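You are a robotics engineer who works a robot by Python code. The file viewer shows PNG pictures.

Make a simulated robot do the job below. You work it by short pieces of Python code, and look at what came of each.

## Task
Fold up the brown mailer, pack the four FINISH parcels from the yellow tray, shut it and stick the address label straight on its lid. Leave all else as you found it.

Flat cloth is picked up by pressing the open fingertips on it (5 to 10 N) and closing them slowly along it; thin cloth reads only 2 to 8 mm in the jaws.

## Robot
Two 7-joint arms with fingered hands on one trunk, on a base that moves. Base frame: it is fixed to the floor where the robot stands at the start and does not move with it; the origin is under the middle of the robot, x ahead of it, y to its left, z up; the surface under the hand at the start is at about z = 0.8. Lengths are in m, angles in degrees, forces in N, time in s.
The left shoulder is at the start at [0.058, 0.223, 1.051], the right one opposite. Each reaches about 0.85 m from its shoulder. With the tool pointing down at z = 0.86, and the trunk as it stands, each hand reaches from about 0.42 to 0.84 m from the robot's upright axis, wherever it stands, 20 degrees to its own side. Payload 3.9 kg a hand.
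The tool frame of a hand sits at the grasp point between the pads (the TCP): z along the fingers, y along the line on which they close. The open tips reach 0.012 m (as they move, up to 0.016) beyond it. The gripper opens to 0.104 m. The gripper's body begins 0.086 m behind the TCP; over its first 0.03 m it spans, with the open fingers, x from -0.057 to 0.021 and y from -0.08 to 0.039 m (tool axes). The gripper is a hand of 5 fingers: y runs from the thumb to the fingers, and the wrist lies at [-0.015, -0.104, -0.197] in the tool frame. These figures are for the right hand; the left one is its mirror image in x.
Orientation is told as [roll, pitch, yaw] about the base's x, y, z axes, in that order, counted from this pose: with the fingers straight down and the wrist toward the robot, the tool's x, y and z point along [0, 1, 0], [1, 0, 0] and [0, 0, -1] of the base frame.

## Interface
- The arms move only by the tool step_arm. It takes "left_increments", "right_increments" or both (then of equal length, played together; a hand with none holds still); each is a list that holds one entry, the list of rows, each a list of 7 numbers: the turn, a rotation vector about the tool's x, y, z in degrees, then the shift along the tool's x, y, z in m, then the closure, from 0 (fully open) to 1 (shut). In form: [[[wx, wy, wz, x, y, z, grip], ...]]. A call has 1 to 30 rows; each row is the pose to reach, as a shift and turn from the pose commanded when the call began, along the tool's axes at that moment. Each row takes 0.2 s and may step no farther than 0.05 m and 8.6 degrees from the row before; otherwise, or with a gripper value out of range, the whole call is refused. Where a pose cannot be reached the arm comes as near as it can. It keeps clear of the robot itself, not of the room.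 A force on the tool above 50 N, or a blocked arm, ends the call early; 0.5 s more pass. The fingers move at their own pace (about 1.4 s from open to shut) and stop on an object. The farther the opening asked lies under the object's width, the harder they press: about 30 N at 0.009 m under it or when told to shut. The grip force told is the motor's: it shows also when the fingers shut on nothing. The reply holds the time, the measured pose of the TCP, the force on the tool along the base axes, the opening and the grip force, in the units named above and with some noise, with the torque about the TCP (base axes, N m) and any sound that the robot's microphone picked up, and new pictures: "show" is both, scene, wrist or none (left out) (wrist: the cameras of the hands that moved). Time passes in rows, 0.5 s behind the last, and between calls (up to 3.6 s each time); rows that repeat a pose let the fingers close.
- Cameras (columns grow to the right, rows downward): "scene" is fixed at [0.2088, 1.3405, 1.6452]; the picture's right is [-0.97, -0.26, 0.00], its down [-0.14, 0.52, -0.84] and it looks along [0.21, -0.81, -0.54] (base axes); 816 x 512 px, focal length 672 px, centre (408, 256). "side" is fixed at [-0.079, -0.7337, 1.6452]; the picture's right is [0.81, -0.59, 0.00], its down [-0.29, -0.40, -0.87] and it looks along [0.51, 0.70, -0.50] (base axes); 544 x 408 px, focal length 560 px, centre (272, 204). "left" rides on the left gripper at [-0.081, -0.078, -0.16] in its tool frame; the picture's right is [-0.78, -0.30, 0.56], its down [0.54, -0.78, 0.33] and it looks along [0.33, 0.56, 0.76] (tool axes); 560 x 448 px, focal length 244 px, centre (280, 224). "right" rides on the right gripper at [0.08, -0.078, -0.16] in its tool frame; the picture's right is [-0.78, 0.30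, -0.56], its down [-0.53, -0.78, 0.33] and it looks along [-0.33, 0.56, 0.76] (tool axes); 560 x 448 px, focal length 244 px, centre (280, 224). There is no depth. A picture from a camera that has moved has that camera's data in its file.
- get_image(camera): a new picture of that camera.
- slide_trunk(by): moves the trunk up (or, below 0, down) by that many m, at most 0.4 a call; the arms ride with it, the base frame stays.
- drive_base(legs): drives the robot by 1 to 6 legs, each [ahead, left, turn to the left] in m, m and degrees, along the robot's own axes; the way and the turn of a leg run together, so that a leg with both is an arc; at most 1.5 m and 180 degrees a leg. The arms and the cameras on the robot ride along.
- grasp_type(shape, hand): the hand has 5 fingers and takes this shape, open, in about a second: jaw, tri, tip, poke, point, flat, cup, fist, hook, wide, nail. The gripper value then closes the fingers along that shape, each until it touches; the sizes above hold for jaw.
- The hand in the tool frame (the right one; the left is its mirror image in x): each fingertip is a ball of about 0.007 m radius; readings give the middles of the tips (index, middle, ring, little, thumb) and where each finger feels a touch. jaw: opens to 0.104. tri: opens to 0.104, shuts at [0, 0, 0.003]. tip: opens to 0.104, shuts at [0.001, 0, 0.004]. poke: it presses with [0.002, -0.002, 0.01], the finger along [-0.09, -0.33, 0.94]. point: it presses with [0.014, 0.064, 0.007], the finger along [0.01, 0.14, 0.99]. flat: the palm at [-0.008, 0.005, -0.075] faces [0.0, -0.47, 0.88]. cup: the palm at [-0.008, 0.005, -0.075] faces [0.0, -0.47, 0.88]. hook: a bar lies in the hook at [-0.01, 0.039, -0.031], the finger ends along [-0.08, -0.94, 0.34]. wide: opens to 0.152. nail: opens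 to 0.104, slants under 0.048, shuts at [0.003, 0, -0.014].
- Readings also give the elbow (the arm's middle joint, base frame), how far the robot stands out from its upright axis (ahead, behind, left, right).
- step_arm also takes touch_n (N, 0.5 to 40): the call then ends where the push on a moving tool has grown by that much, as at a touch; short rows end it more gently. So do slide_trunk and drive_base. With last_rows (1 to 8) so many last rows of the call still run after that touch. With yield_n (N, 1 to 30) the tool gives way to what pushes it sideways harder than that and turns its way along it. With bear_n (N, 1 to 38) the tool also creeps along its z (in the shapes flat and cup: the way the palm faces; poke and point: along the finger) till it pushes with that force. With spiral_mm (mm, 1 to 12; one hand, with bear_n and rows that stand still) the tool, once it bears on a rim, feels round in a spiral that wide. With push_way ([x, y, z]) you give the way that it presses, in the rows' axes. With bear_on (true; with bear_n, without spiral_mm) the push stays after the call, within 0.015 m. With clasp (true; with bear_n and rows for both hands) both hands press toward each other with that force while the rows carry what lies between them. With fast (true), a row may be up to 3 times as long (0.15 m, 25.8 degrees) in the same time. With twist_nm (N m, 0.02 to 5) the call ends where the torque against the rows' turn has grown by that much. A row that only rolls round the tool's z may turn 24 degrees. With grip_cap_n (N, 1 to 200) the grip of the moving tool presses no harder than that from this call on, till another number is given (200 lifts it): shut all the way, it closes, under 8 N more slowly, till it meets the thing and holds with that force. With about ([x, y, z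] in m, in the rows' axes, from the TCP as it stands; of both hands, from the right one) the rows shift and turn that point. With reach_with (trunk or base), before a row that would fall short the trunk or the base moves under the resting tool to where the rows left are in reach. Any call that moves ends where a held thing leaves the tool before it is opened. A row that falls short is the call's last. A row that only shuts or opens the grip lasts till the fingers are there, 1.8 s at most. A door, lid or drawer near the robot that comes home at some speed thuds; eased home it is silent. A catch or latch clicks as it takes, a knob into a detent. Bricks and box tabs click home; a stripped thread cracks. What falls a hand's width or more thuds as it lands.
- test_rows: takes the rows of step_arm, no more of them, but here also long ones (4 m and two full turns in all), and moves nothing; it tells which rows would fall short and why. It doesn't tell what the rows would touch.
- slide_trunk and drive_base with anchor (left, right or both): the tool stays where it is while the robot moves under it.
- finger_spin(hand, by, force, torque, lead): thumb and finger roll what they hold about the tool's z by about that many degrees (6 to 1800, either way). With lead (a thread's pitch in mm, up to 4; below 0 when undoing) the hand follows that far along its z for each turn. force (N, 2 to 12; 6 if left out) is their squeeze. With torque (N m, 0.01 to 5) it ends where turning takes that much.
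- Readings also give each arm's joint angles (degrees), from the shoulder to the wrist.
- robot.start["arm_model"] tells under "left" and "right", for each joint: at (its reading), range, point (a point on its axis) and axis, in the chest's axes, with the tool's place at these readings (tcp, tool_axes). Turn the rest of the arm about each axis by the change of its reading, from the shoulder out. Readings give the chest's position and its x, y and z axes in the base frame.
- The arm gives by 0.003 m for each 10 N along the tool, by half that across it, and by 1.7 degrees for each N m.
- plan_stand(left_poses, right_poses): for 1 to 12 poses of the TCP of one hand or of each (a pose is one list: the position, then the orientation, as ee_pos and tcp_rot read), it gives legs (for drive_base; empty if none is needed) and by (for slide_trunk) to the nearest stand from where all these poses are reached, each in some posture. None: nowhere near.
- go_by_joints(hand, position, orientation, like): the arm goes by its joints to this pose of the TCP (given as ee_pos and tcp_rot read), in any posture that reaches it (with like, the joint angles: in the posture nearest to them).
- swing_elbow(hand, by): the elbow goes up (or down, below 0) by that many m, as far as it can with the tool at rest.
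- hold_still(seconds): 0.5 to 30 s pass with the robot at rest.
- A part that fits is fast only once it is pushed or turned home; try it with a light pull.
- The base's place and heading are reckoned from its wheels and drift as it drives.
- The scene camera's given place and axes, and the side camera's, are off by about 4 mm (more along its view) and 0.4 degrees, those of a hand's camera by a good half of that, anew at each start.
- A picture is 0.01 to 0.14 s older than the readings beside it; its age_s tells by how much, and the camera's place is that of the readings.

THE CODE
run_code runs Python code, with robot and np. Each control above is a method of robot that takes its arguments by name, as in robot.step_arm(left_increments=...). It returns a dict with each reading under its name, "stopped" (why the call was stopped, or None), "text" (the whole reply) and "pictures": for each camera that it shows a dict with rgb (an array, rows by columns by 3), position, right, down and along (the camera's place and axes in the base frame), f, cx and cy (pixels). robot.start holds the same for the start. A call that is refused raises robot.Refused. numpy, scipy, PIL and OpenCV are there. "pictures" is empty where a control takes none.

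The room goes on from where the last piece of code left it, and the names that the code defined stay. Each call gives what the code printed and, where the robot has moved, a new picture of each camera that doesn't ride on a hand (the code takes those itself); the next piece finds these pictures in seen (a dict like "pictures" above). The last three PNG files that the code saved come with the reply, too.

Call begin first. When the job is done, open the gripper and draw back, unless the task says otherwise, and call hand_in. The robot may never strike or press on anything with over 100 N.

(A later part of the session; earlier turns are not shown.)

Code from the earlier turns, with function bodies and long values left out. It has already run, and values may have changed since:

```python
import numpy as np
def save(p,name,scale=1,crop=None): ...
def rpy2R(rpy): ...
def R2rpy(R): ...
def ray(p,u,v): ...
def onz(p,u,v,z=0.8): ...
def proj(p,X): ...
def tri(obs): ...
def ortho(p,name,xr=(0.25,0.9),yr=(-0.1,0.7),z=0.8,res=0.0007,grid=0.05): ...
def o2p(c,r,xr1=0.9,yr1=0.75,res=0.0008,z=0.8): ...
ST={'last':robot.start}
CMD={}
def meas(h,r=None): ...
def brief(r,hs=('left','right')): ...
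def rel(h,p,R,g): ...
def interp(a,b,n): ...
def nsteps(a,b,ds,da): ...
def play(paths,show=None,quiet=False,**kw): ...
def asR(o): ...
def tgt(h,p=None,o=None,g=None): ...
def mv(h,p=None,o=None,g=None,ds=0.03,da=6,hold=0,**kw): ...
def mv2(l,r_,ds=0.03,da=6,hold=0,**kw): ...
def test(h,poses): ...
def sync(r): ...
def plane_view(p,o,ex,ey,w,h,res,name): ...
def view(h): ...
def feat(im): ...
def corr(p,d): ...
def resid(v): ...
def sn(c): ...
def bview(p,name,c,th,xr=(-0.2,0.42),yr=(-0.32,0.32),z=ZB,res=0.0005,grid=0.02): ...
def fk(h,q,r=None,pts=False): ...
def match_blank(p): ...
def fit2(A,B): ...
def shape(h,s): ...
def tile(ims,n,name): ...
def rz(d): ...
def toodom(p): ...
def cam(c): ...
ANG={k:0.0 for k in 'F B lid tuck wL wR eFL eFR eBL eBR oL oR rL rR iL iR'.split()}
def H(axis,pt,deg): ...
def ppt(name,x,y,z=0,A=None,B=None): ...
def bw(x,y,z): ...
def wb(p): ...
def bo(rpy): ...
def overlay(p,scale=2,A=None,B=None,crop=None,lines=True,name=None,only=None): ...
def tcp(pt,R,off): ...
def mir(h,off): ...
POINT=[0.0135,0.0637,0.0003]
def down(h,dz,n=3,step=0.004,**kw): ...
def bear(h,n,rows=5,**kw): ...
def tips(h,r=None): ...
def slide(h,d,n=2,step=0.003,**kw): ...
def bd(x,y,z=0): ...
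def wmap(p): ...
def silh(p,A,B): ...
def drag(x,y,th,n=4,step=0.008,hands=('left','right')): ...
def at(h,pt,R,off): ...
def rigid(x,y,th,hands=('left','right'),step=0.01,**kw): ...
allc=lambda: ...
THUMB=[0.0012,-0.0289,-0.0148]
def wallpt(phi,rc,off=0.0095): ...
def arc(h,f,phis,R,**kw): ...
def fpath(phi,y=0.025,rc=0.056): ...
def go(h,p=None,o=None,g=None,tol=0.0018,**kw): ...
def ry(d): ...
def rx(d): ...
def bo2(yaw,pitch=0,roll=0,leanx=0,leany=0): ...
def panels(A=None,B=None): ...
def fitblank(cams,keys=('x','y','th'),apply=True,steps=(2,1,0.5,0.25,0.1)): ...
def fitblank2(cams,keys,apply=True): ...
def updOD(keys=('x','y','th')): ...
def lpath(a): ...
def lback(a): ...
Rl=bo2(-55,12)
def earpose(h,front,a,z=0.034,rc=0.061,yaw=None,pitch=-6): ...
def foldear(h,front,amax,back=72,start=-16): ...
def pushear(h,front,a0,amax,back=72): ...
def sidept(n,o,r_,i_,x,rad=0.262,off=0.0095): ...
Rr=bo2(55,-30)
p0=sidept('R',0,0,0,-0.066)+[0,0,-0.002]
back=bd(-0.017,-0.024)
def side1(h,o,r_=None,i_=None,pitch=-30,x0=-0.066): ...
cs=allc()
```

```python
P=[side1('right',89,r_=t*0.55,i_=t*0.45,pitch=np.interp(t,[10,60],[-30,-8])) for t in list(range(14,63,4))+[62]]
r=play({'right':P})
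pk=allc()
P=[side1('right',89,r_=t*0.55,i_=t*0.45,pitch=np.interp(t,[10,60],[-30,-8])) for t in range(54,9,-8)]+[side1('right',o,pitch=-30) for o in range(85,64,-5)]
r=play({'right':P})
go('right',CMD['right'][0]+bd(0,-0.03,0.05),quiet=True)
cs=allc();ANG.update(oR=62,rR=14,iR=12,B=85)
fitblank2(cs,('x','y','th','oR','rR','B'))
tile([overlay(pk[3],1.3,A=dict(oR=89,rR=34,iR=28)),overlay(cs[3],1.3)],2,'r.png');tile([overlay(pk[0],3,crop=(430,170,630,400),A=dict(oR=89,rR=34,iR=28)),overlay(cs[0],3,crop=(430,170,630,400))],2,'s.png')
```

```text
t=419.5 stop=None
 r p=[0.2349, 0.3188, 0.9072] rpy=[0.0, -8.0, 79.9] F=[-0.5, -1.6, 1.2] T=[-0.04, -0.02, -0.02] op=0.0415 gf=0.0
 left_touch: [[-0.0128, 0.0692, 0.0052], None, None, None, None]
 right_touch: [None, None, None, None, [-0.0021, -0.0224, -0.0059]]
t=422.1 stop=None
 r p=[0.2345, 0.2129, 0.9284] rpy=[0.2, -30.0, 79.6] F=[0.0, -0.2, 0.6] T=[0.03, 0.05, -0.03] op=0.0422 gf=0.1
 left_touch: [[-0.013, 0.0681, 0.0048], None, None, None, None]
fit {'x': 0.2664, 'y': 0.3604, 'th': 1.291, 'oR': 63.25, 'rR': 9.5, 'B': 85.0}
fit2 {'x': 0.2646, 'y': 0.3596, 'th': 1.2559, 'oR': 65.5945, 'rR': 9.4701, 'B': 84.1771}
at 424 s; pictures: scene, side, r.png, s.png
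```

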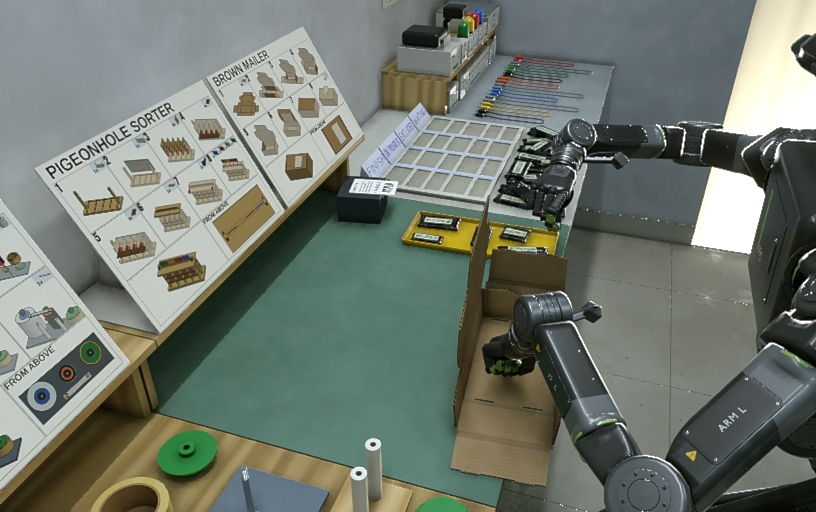

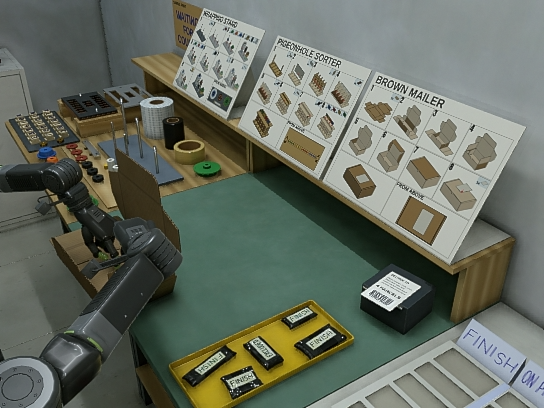

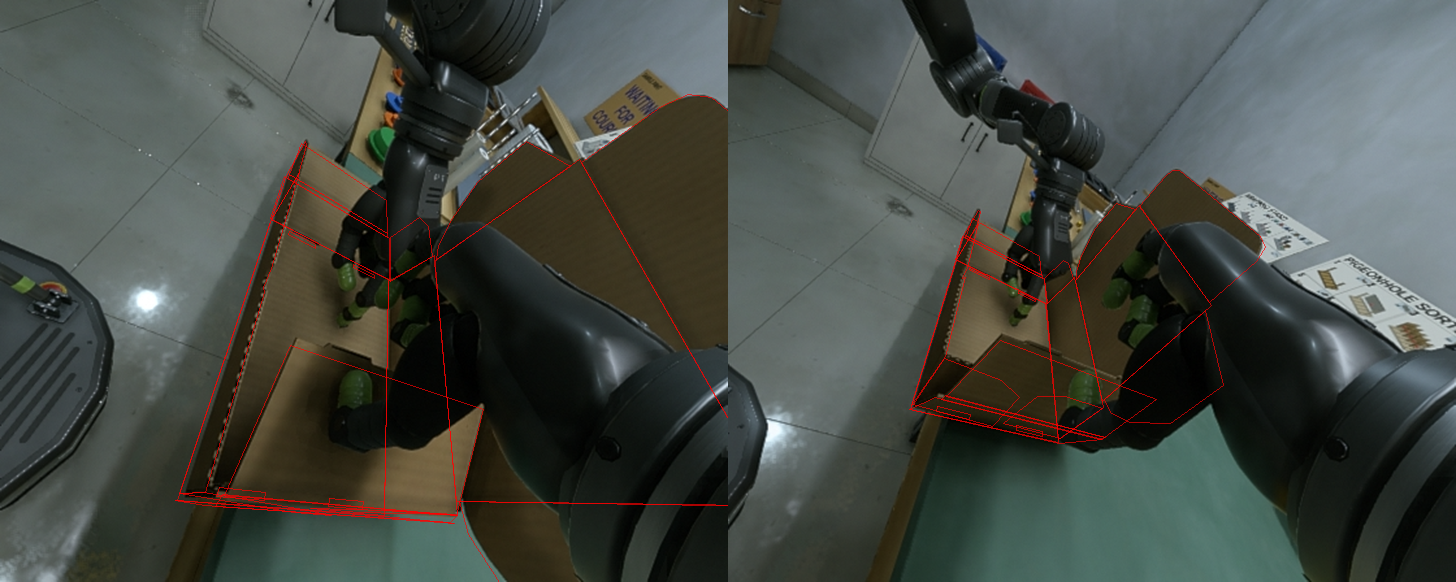

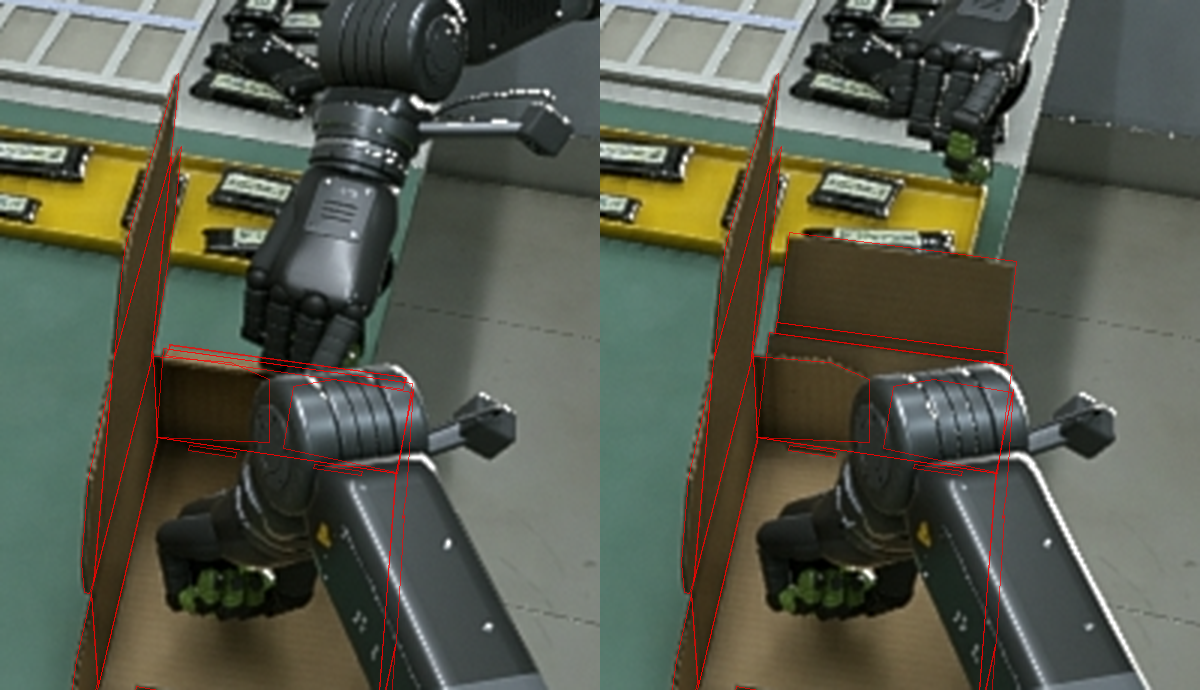

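```python
def rollpose(h,o,t,x=-0.012,squeeze=0.0):
    n='L' if h=='left' else 'R';s=1 if h=='left' else -1
    d=np.interp(t,[110,180],[0.055,0.042])
    f=wb(sidept(n,o,t/2,t/2,0,rad=0.205+d,off=0.009));uf=0.1235-s*f[1];zf=f[2]
    if t<88: ut,zt=uf-0.0715,zf-0.041
    else: ut,zt=-0.0105,np.interp(t,[88,120,150,180],[0.051,0.046,0.038,0.036])
    Dd=np.hypot(uf-ut,zf-zt);pitch=-np.degrees(np.arctan2(zf-zt,uf-ut))
    g=1-(Dd-0.015-squeeze)/0.104
    R_=bo2(-s*89,pitch)
    mid=bw(x,s*(0.1235-(uf+ut)/2),(zf+zt)/2)
    return tcp(mid,R_,[0,0,0.004]),R_,float(np.clip(g,0,1))
for t in (21,60,90,120,150,180):
    p,R_,g=rollpose('right',65 if t<30 else 89,t);print(t,wb(p).round(3),R2rpy(R_).round(0),round(g,2))
p,R_,g=rollpose('right',65,21)
go('right',p+bd(0,-0.05,0.05),R_,quiet=True)
shape('right','jaw');mv('right',g=g,hold=2,quiet=True,grip_cap_n=15)
print(test('right',[rollpose('right',89,t)[:2] for t in (40,90,130,180)]))
go('right',p+bd(0,-0.02,0),R_,quiet=True);print(tips('right').round(3),ST['last']['right_fingertips'])
g0=g
P=[rollpose('right',o,21)[:2]+(g0,) for o in (62,66,70,74,78,82)]+[rollpose('right',np.interp(t,[26,45],[84,89]),t)[:2]+(g0,) for t in range(26,91,5)]
r=play({'right':P+[P[-1]]});print(tips('right').round(3))
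cs=allc();ANG.update(oR=89,rR=43,iR=43)
overlay(cs[3],2,name='r.png');overlay(cs[2],1.5,name='l.png');overlay(cs[0],5,crop=(430,170,630,400),name='s.png')
```

```text
21 [-0.012 -0.207  0.114] [  0. -30.  90.] 0.35
60 [-0.012 -0.116  0.102] [  0. -30.  90.] 0.35
90 [-0.012 -0.101  0.075] [ -0. -31.  90.] 0.37
120 [-0.012 -0.101  0.058] [  0. -14.  90.] 0.48
150 [-0.012 -0.11   0.044] [ 0. -5. 90.] 0.67
180 [-0.012 -0.12   0.039] [ 0.  4. 90.] 0.88
every row is in reach
right fingertips at the last pose, as now bent (base frame): [[0.249, 0.277, 0.832], [0.266, 0.277, 0.832], [0.282, 0.277, 0.836], [0.298, 0.28, 0.847], [0.255, 0.195, 0.838]]
[[-0.017 -0.189  0.13 ]
 [-0.    -0.19   0.13 ]
 [ 0.016 -0.192  0.133]
 [ 0.032 -0.196  0.145]
 [-0.013 -0.261  0.09 ]] [[0.0062, 0.0411, 0.0037], [-0.011, 0.0408, 0.0038], [-0.0267, 0.0412, -0.0001], [-0.0435, 0.0435, -0.0118], [0.0003, -0.0411, 0.0031]]
t=434.4 stop=None
 r p=[0.2522, 0.256, 0.8766] rpy=[0.0, -29.7, 90.7] F=[0.4, 0.2, 2.5] T=[0.08, -0.01, 0.0] op=0.0695 gf=0.1
 left_touch: [[-0.0131, 0.0675, 0.0047], None, None, None, None]
 right_touch: [None, [-0.0091, 0.0417, 0.0123], None, None, None]
[[-0.021 -0.066  0.094]
 [-0.004 -0.065  0.093]
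 [ 0.012 -0.068  0.097]
 [ 0.029 -0.072  0.108]
 [-0.015 -0.137  0.054]]
at 434 s; pictures: scene, side, r.png, l.png, s.png
```

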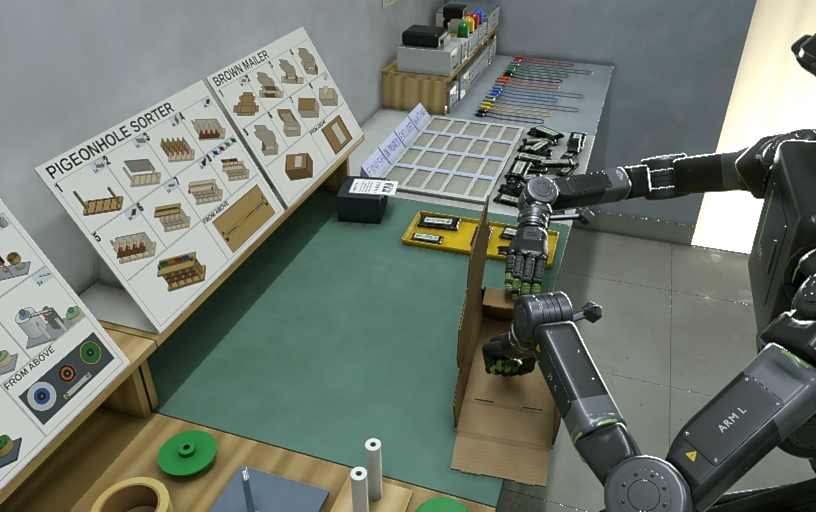

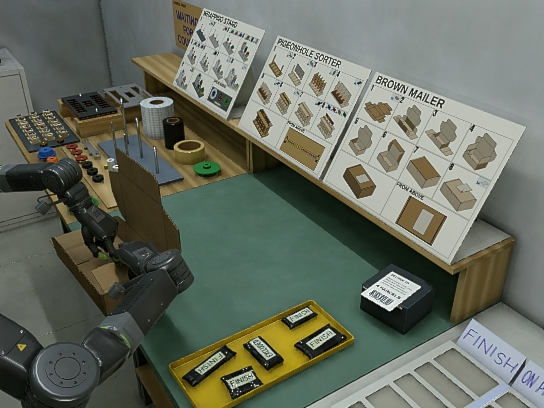

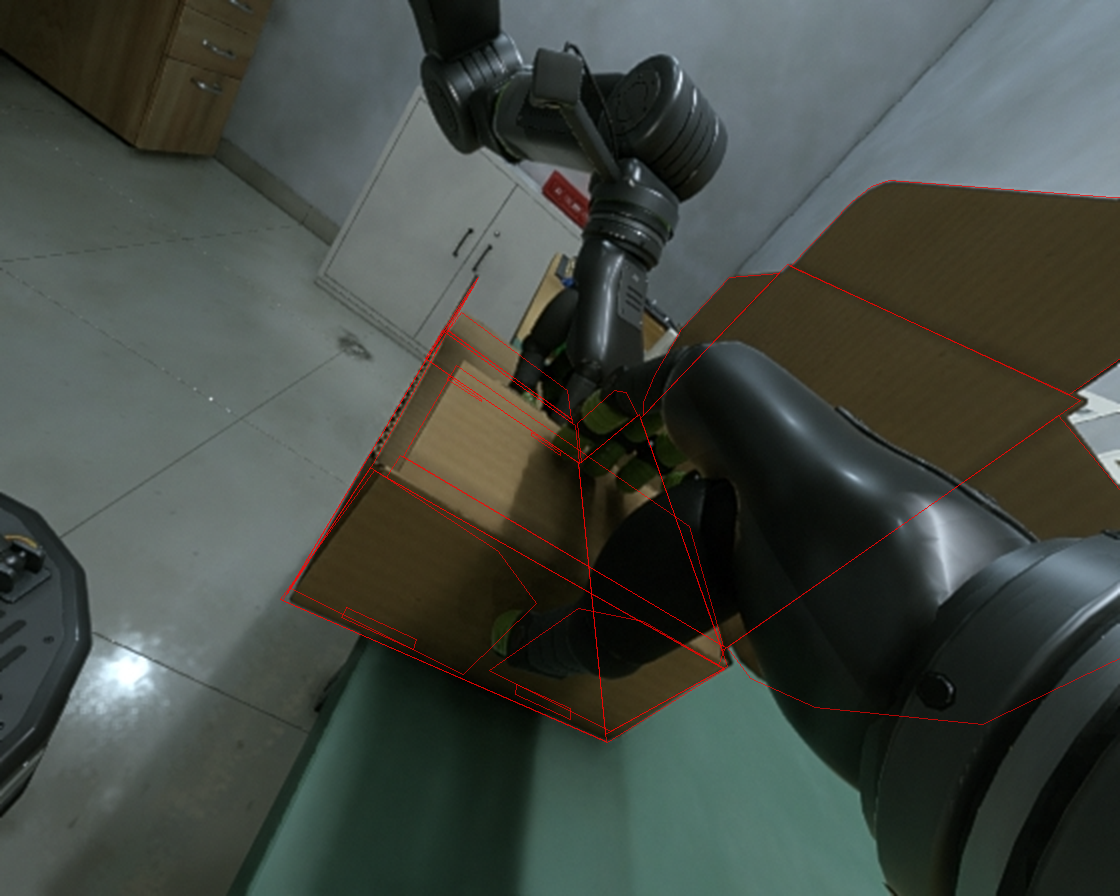

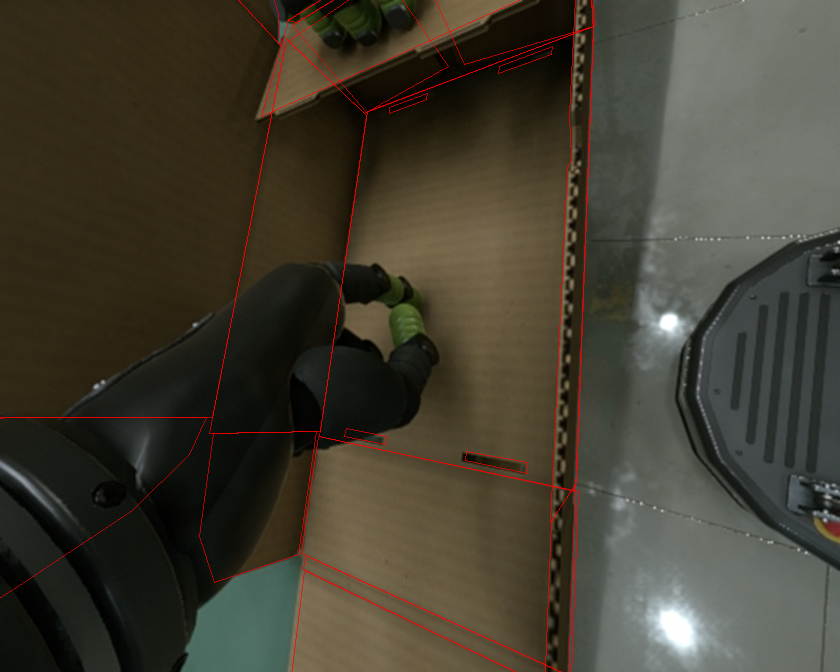

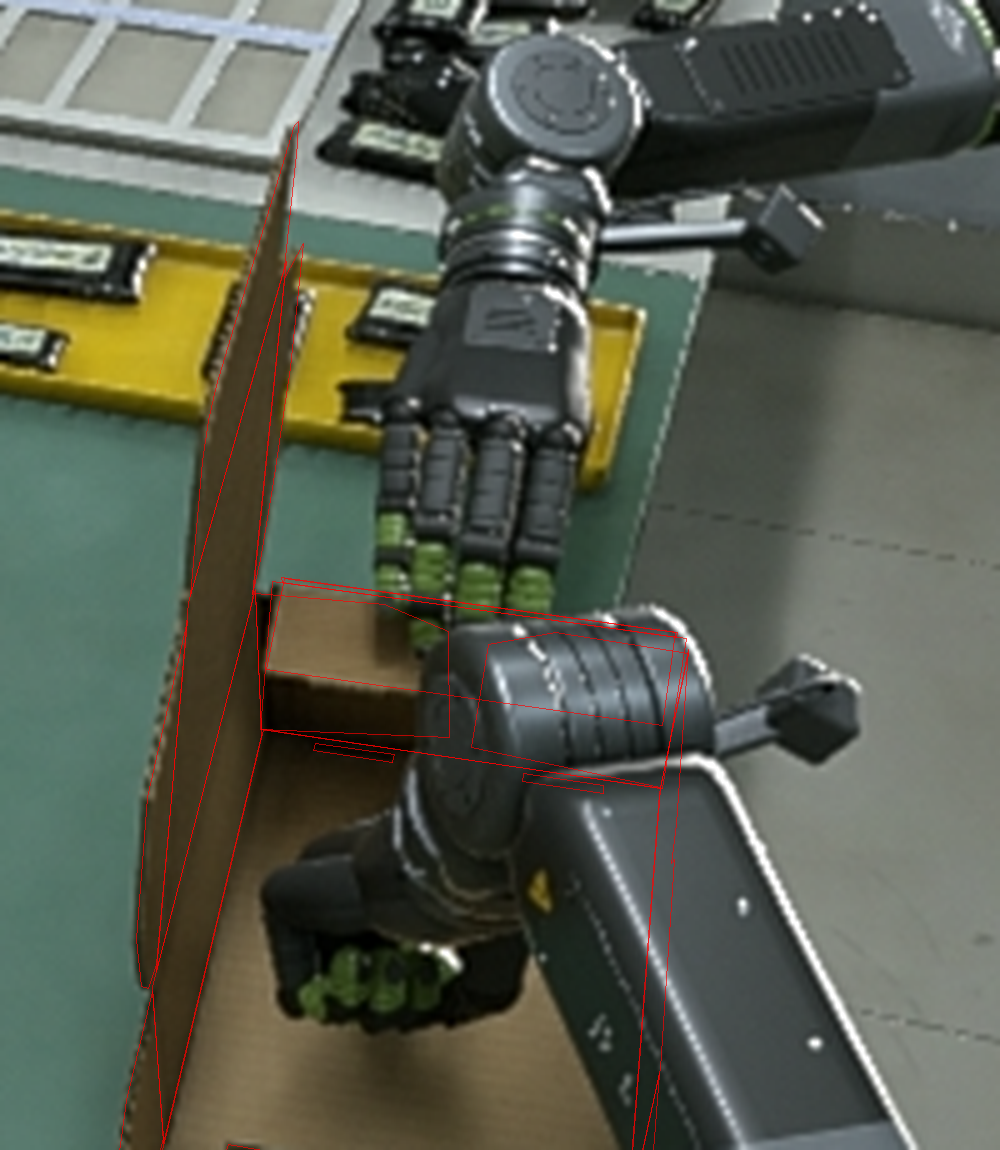

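```python
r=play({'right':[rollpose('right',90,t) for t in list(range(94,151,4))+[150]]});print(tips('right').round(3))
cs=allc();ANG.update(oR=90,rR=75,iR=75)
overlay(cs[3],1.5,name='r.png');overlay(cs[2],2,name='l.png');overlay(cs[0],5,crop=(430,170,630,400),name='s.png',lines=False)
```

```text
t=438.1 stop=None
 r p=[0.2534, 0.2489, 0.8401] rpy=[-0.4, -3.9, 90.6] F=[-1.3, 0.7, 1.4] T=[0.01, 0.0, 0.0] op=0.0338 gf=3.1
 left_touch: [[-0.0119, 0.0694, 0.0053], None, None, None, None]
 right_touch: [[0.0062, 0.0187, 0.0055], [-0.0117, 0.0184, 0.0054], None, None, [0.0003, -0.0149, 0.0029]]
[[-0.019 -0.086  0.037]
 [-0.002 -0.086  0.038]
 [ 0.014 -0.087  0.042]
 [ 0.03  -0.091  0.053]
 [-0.014 -0.131  0.036]]
at 438 s; pictures: scene, side, r.png, l.png, s.png
```

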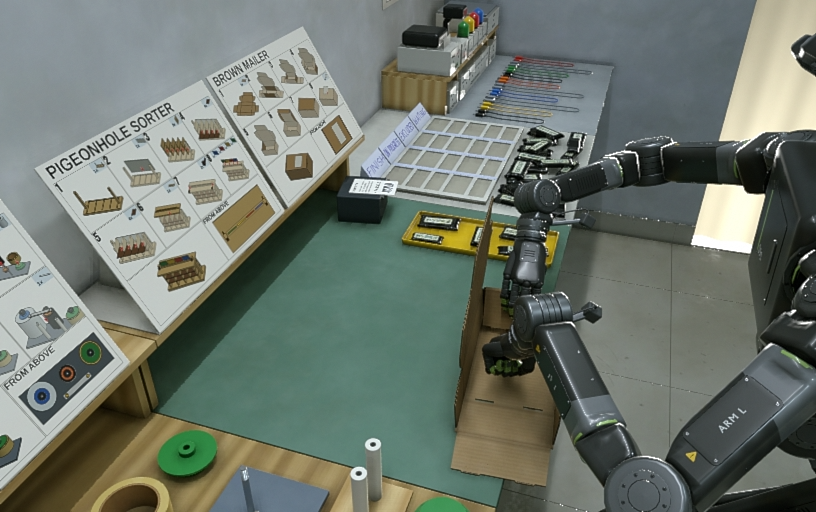

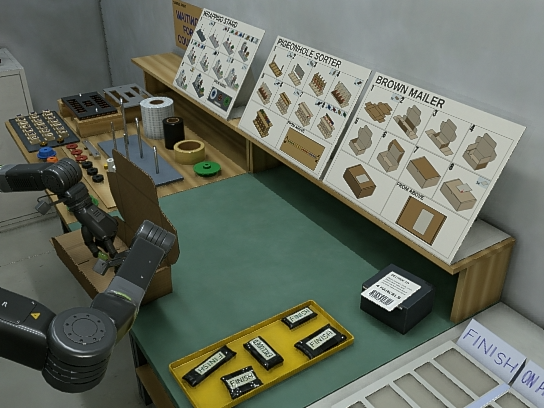

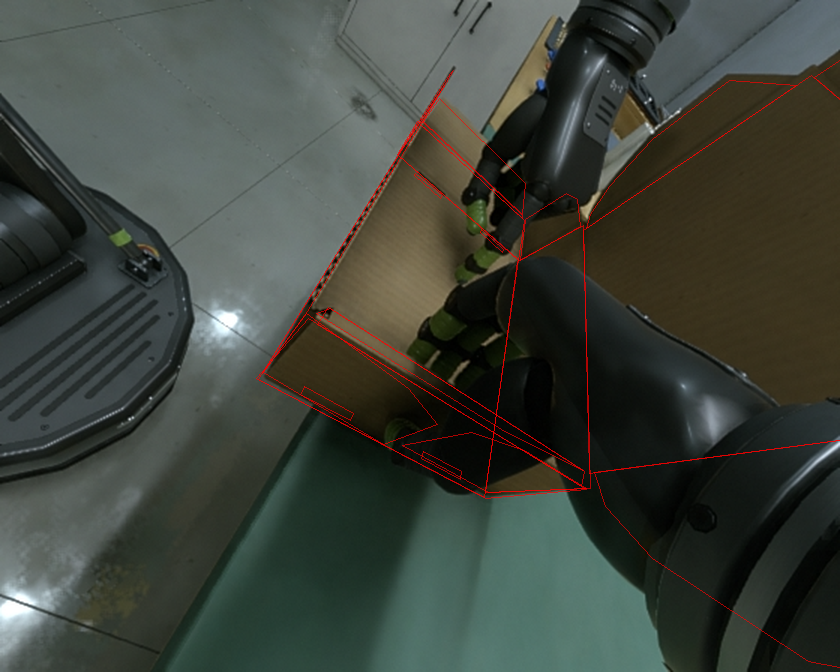

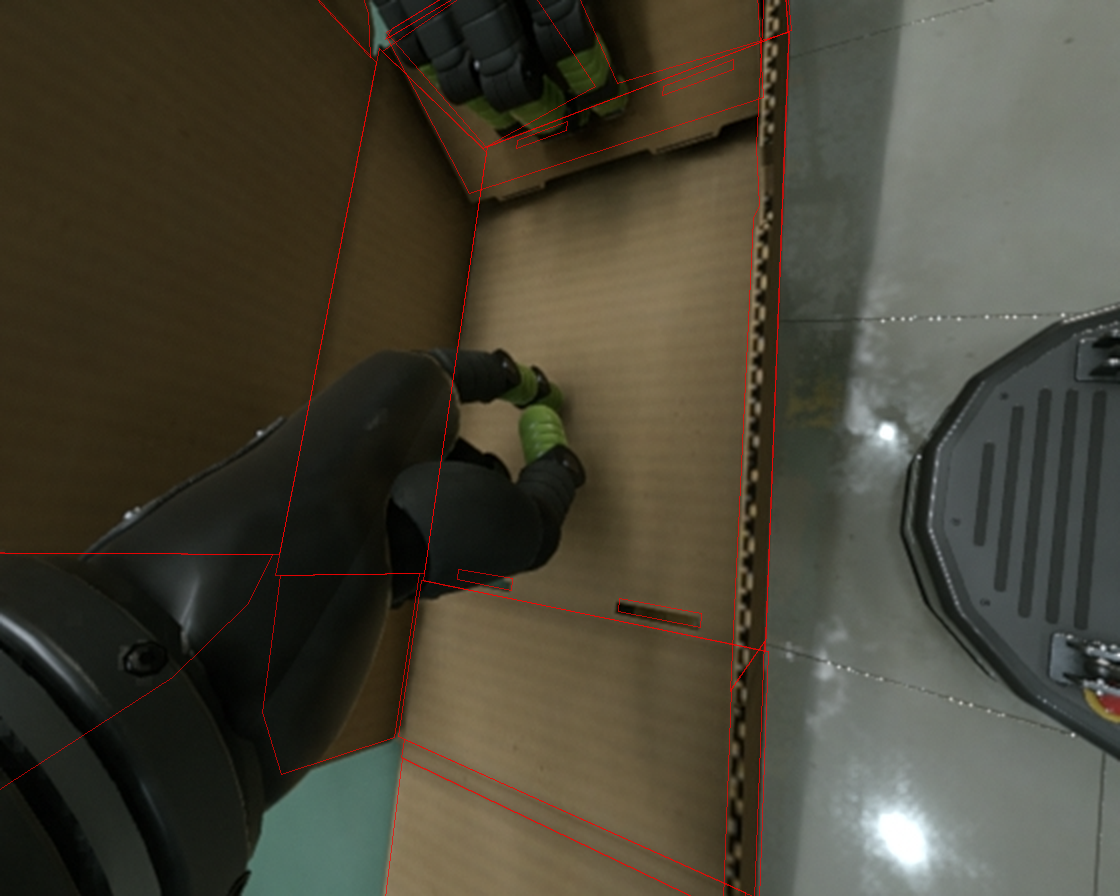

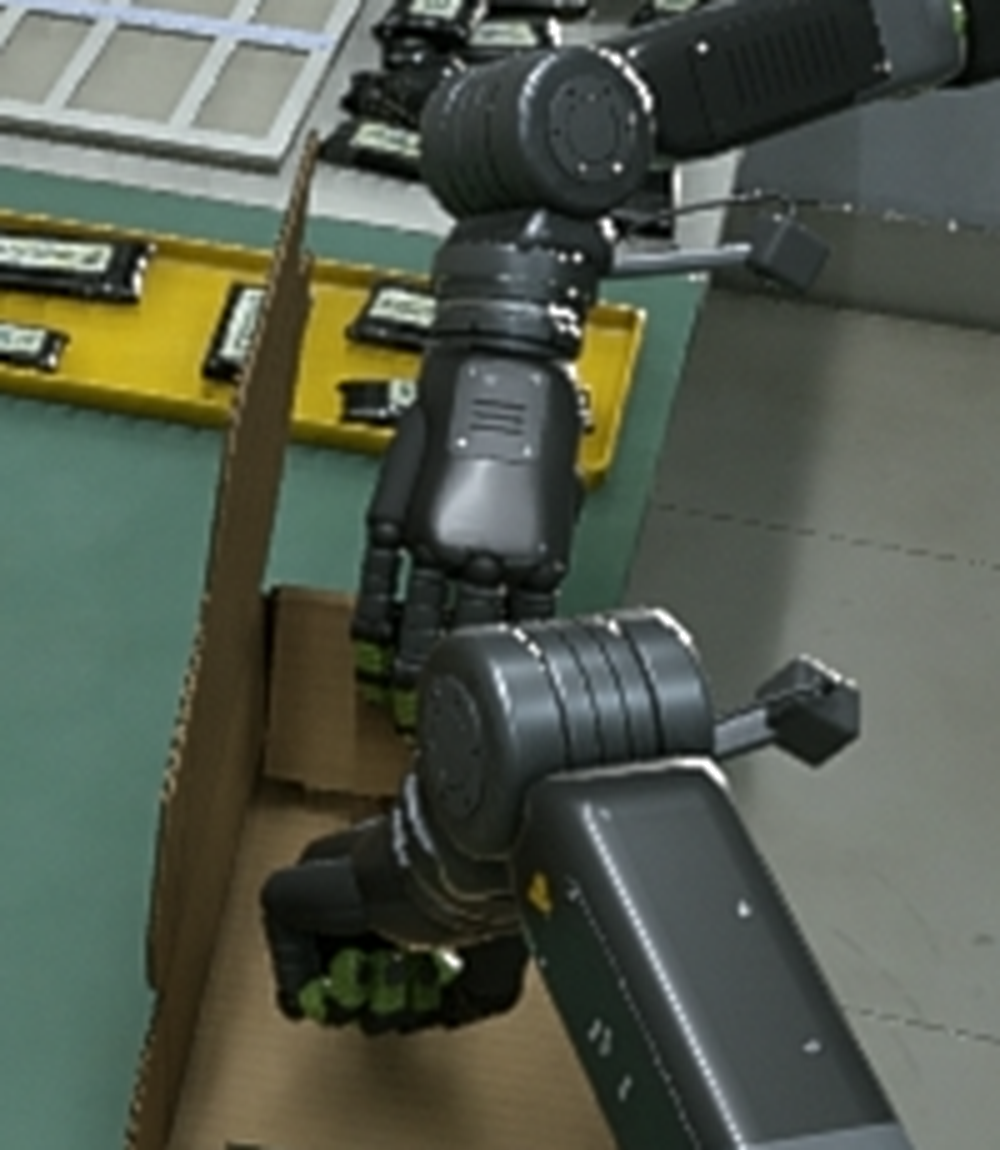

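```python
def extra(r):
    skip=('clock','left_','right_','trunk','robot x','stands','chest','left joints','right joints')
    L_=[l for l in r['text'].split('\n') if not l.startswith(skip)]
    if L_: print('>>',L_)
r=play({'right':[rollpose('right',90,t) for t in list(range(154,181,4))+[180,180]]});extra(r);print(tips('right').round(3))
a=cam('left')
r=mv('right',g=1.0,hold=3,grip_cap_n=25);extra(r);print(tips('right').round(3))
cs=allc();ANG.update(oR=90,rR=90,iR=90)
tile([overlay(x,3,crop=(170,0,420,150),lines=False) for x in (a,cs[2])],2,'l.png');overlay(cs[3],1.5,name='r.png')
```

```text
t=440.2 stop=None
 r p=[0.2546, 0.2439, 0.8369] rpy=[-0.3, 3.5, 90.8] F=[0.5, 7.0, 2.7] T=[0.18, -0.01, 0.04] op=0.0238 gf=14.7
 left_touch: [[-0.0125, 0.0681, 0.0044], None, None, None, None]
 right_touch: [[0.0062, 0.0156, 0.0047], [-0.012, 0.0167, 0.0065], [-0.0271, 0.0137, 0.0026], None, [-0.0003, -0.0083, 0.0011]]
[[-0.018 -0.096  0.032]
 [-0.001 -0.096  0.032]
 [ 0.015 -0.096  0.038]
 [ 0.03  -0.099  0.048]
 [-0.012 -0.129  0.036]]
t=441.3 stop=None
 r p=[0.2545, 0.2434, 0.8372] rpy=[-0.3, 3.6, 90.7] F=[0.3, 6.0, 3.4] T=[0.18, 0.02, 0.07] op=0.0200 gf=24.7
 left_touch: [[-0.0123, 0.068, 0.0043], None, None, None, None]
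 right_touch: [[0.0059, 0.0142, 0.0049], [-0.0121, 0.0143, 0.0074], [-0.0265, 0.0132, 0.0012], None, [-0.0005, -0.0073, 0.0002]]
[[-0.019 -0.098  0.033]
 [-0.001 -0.099  0.033]
 [ 0.014 -0.098  0.038]
 [ 0.03  -0.101  0.048]
 [-0.013 -0.128  0.037]]
at 441 s; pictures: scene, side, l.png, r.png
```

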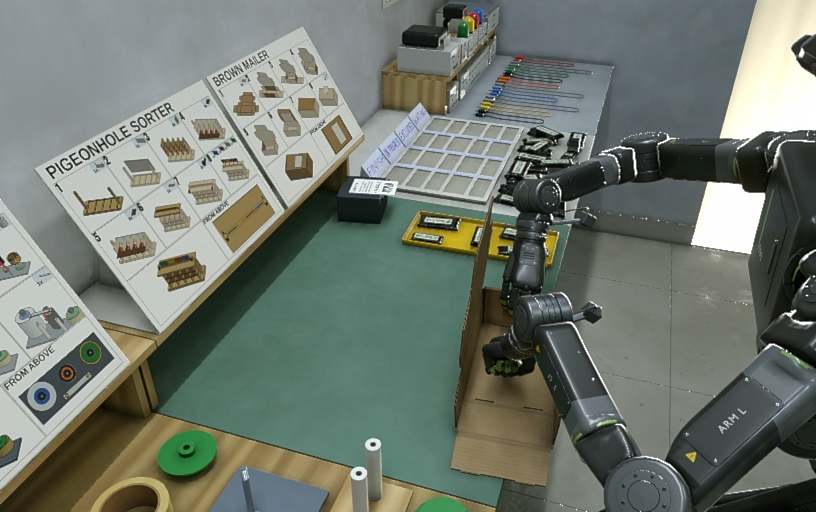

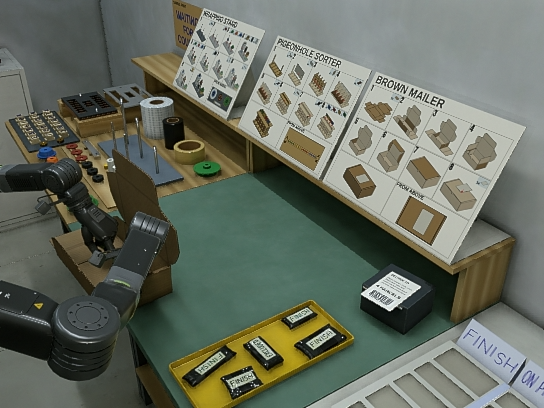

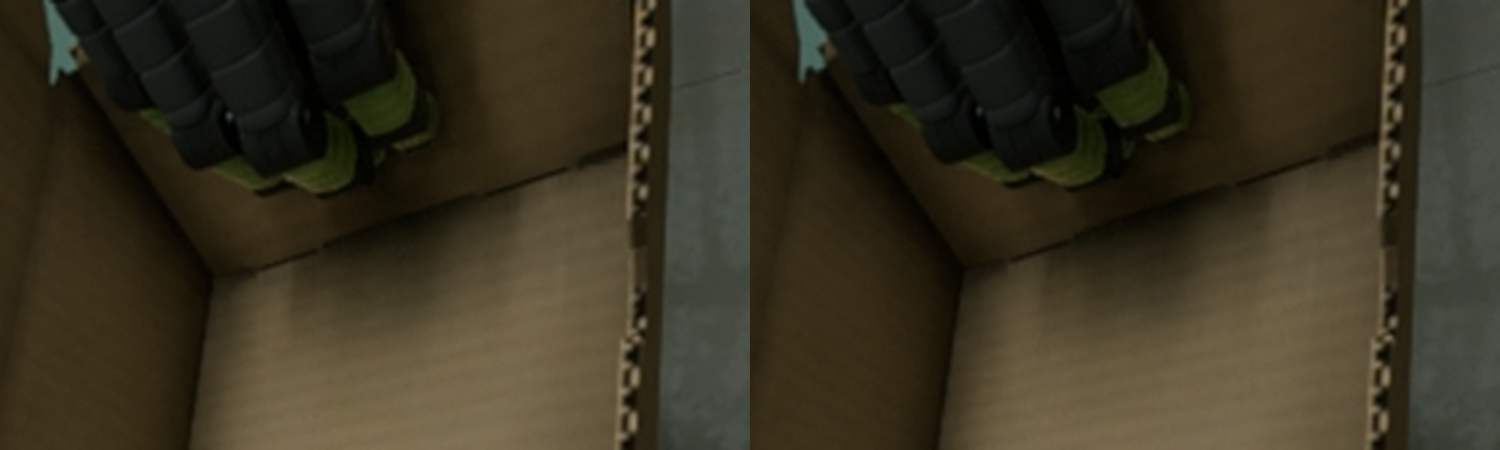

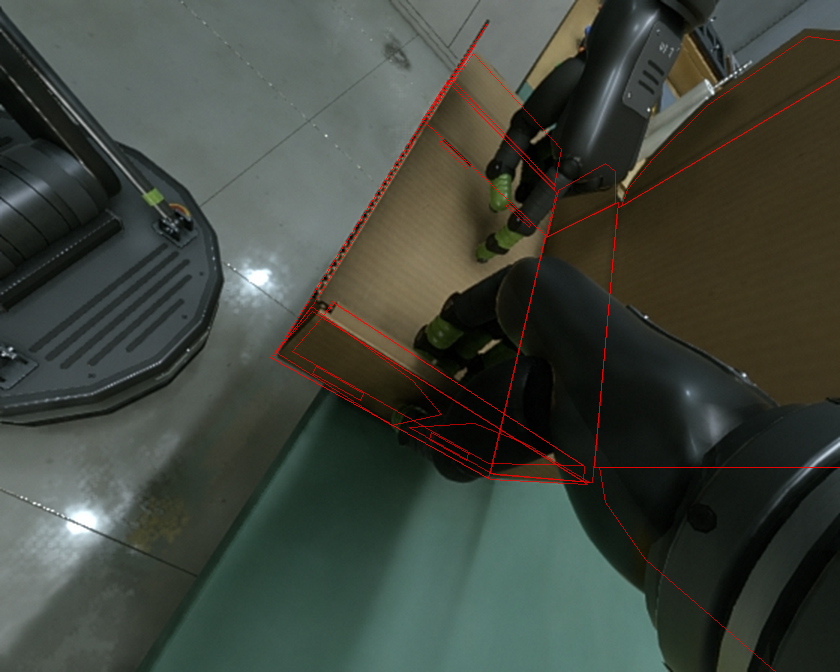

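```python
p=cs[2]
for uv in [((1010-750)/3+170,262/3),((1070-750)/3+170,243/3),((1232-750)/3+170,186/3),((1330-750)/3+170,158/3)]: print(wb(onz(p,*uv,0.803)))
overlay(p,6,crop=(220,10,400,120),name='l.png',only=('floor','slot0R','slot1R'))
print(r['text'])
```

```text
[ 0.05771293 -0.09792912  0.003     ]
[ 0.03181783 -0.09752568  0.003     ]
[-0.02677866 -0.09868505  0.003     ]
[-0.05622796 -0.0970587   0.003     ]
clock: 441.3
left_ee_pos: [0.2532, 0.4527, 0.8199]
left_tcp_rot: [-0.1, 9.9, -54.9]
left_wrist_force: [1.4, -3.7, 10.8]
left_mean force: [1.35, -2.8, 11.71]
left_still pressing with: 12
left_torque: [-0.79, -0.39, -0.01]
left_opening: 0.0959
left_grasp_force: 0.0
left_shape: point
left_fingertips: [[-0.0142, 0.0633, -0.0006], [0.01, -0.0072, -0.0569], [0.0247, -0.0105, -0.0625], [0.037, -0.0098, -0.067], [-0.017, 0.0315, -0.0272]]
left_touch: [[-0.0123, 0.068, 0.0043], -, -, -, -]
left_joint angles: [44.3, 39.4, -52.6, 112.4, 54.2, -77.1, 6.4]
left_elbow: [0.0673, 0.7679, 0.972]
right_ee_pos: [0.2545, 0.2434, 0.8372]
right_tcp_rot: [-0.3, 3.6, 90.7]
right_wrist_force: [0.3, 6.0, 3.4]
right_mean force: [-0.6, 6.99, 3.46]
right_torque: [0.18, 0.02, 0.07]
right_opening: 0.02
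right_grasp_force: 24.7
right_shape: jaw
right_fingertips: [[0.0061, 0.0181, 0.003], [-0.0111, 0.0177, 0.0036], [-0.0265, 0.018, -0.0014], [-0.0427, 0.0147, -0.0117], [-0.0001, -0.0122, 0.0014]]
right_touch: [[0.0059, 0.0142, 0.0049], [-0.0121, 0.0143, 0.0074], [-0.0265, 0.0132, 0.0012], -, [-0.0005, -0.0073, 0.0002]]
right_joint angles: [68.6, 39.3, -77.1, 95.8, 94.5, -64.4, -46.6]
right_elbow: [0.0592, -0.0678, 1.0534]
right joints allow a turn about the tool's z of: [190.0, -140.0]
trunk travel left (down, up): [-0.275, 0.117]
robot x, y, heading: [-0.1727, 0.3691, -4.8]
stands out: [0.513, 0.381, 0.496, 0.488]
chest position: [-0.1879, 0.3719, 1.1599]
chest axes: [[0.9952, -0.0837, -0.05], [0.0838, 0.9965, -0.0005], [0.0499, -0.0037, 0.9987]]
at 441 s; pictures: l.png
```

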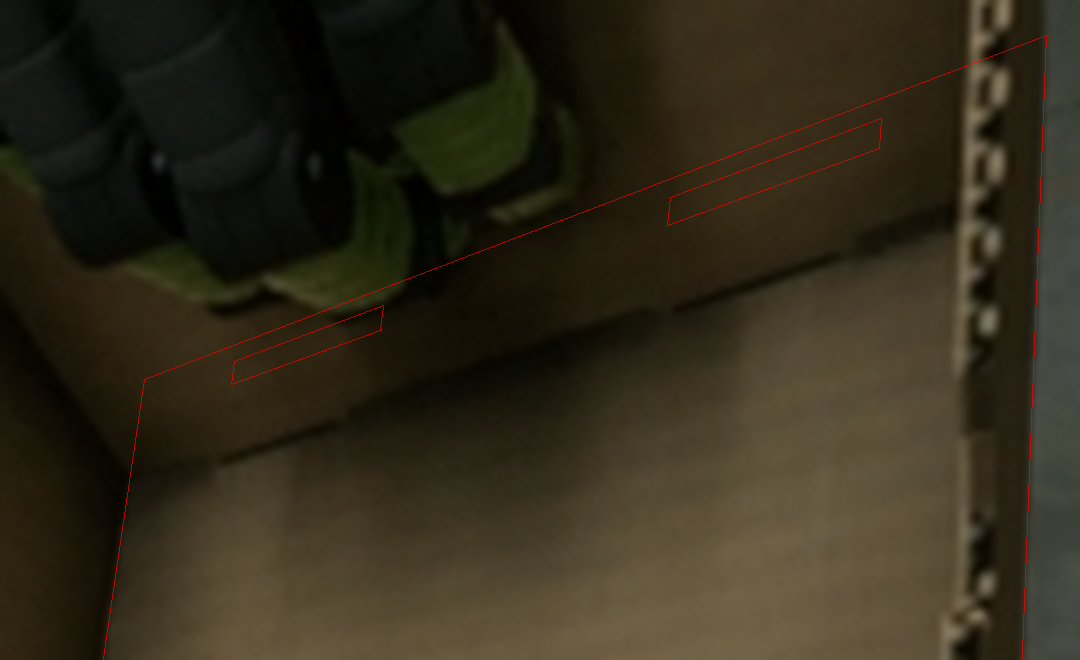

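```python
r=mv('right',g=0.74,hold=2,quiet=True)
R_=bo2(89,0)
r=mv('right',tcp(bw(-0.010,-0.113,0.019),R_,[0,0,0.004]),R_,ds=0.004,da=2);print(tips('right').round(3))
r=mv('right',g=1.0,hold=4,grip_cap_n=200);extra(r);print(tips('right').round(3))
p=cam('left');overlay(p,5,crop=(200,0,420,130),name='l.png',only=('floor','slot0R','slot1R'))
```

```text
t=445.3 stop=None
 r p=[0.2561, 0.2472, 0.8207] rpy=[-0.1, 0.1, 90.6] F=[0.2, 0.5, 0.5] T=[-0.02, 0.04, -0.01] op=0.0251 gf=0.0
 left_touch: [[-0.0118, 0.0689, 0.0052], None, None, None, None]
[[-0.017 -0.091  0.017]
 [ 0.001 -0.091  0.017]
 [ 0.017 -0.091  0.02 ]
 [ 0.032 -0.09   0.033]
 [-0.011 -0.133  0.018]]
t=447.4 stop=None
 r p=[0.256, 0.2467, 0.8182] rpy=[0.0, 0.2, 90.7] F=[-1.1, -3.1, 0.3] T=[0.01, 0.04, 0.08] op=0.0080 gf=29.9
 left_touch: [[-0.0115, 0.0661, 0.0055], None, None, None, None]
 right_touch: [[0.0077, 0.0047, 0.0031], [-0.0116, 0.0035, 0.0024], [-0.0284, 0.0044, -0.0006], [-0.0424, 0.004, -0.0122], [0.0021, -0.0052, 0.0005]]
[[-0.019 -0.105  0.015]
 [ 0.001 -0.103  0.017]
 [ 0.017 -0.103  0.019]
 [ 0.031 -0.104  0.03 ]
 [-0.013 -0.123  0.017]]
at 447 s; pictures: scene, side, l.png
```

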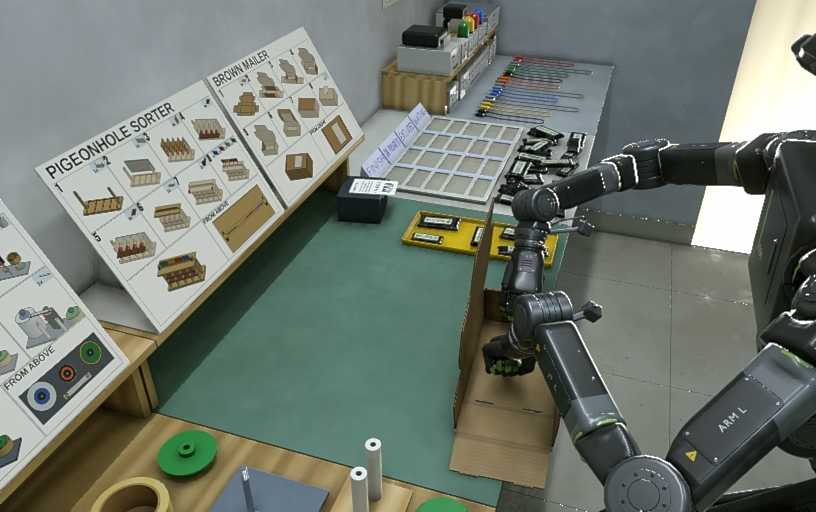

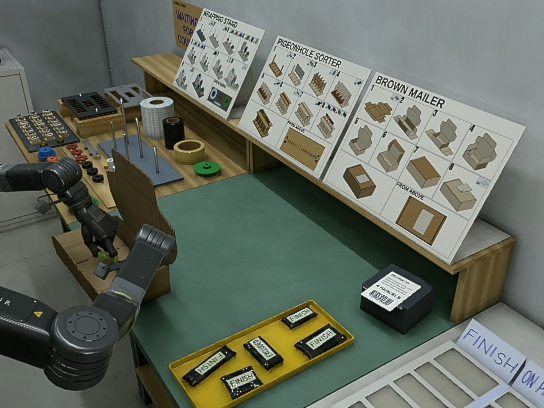

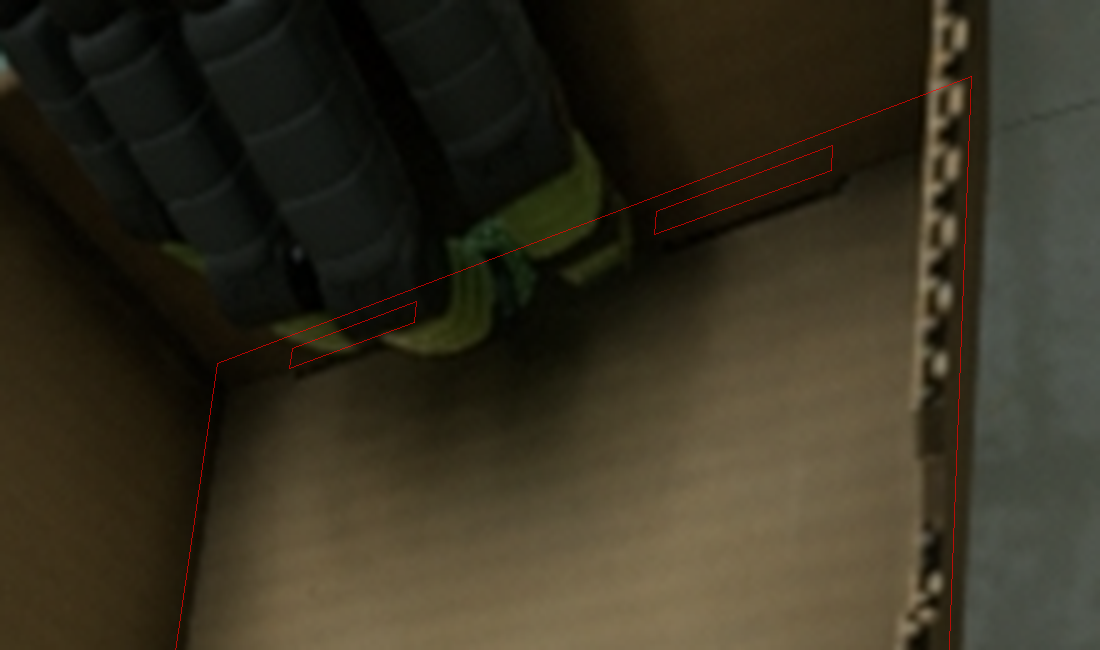

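```python
print([k for k in r.keys()])
r=mv('right',g=0.55,hold=2);extra(r)
go('right',CMD['right'][0]+[0,0,0.09],quiet=True)
Rr=bo2(60,10)
go('right',bw(-0.02,-0.16,0.14),Rr,0.0,quiet=True)
cs=allc();fitblank(cs,('x','y','th','B','F'))
overlay(cs[2],5,crop=(200,0,420,130),name='l.png',lines=False);overlay(cs[3],2,name='r.png')
```

```text
['stopped', 'text', 'clock', 'left_ee_pos', 'left_tcp_rot', 'left_wrist_force', 'left_mean force', 'left_still pressing with', 'left_torque', 'left_opening', 'left_grasp_force', 'left_shape', 'left_fingertips', 'left_touch', 'left_joint angles', 'left_elbow', 'right_ee_pos', 'right_tcp_rot', 'right_wrist_force', 'right_mean force', 'right_torque', 'right_opening', 'right_grasp_force', 'right_shape', 'right_fingertips', 'right_touch', 'right_joint angles', 'right_elbow', "right joints allow a turn about the tool's z of", 'trunk travel left (down, up)', 'robot x, y, heading', 'stands out', 'chest position', 'chest axes', 'pictures']
t=449.9 stop=None
 r p=[0.2565, 0.2465, 0.8207] rpy=[-0.1, 0.2, 90.6] F=[0.6, -1.0, 0.1] T=[-0.04, 0.03, -0.02] op=0.0474 gf=0.1
 left_touch: [[-0.012, 0.0678, 0.0045], None, None, None, None]
 heard: click, click
>> ['heard: click, click']
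fit {'x': 0.2621, 'y': 0.3658, 'th': 0.2559, 'B': 85.4271, 'F': 93.25}
at 454 s; pictures: scene, side, l.png, r.png
```

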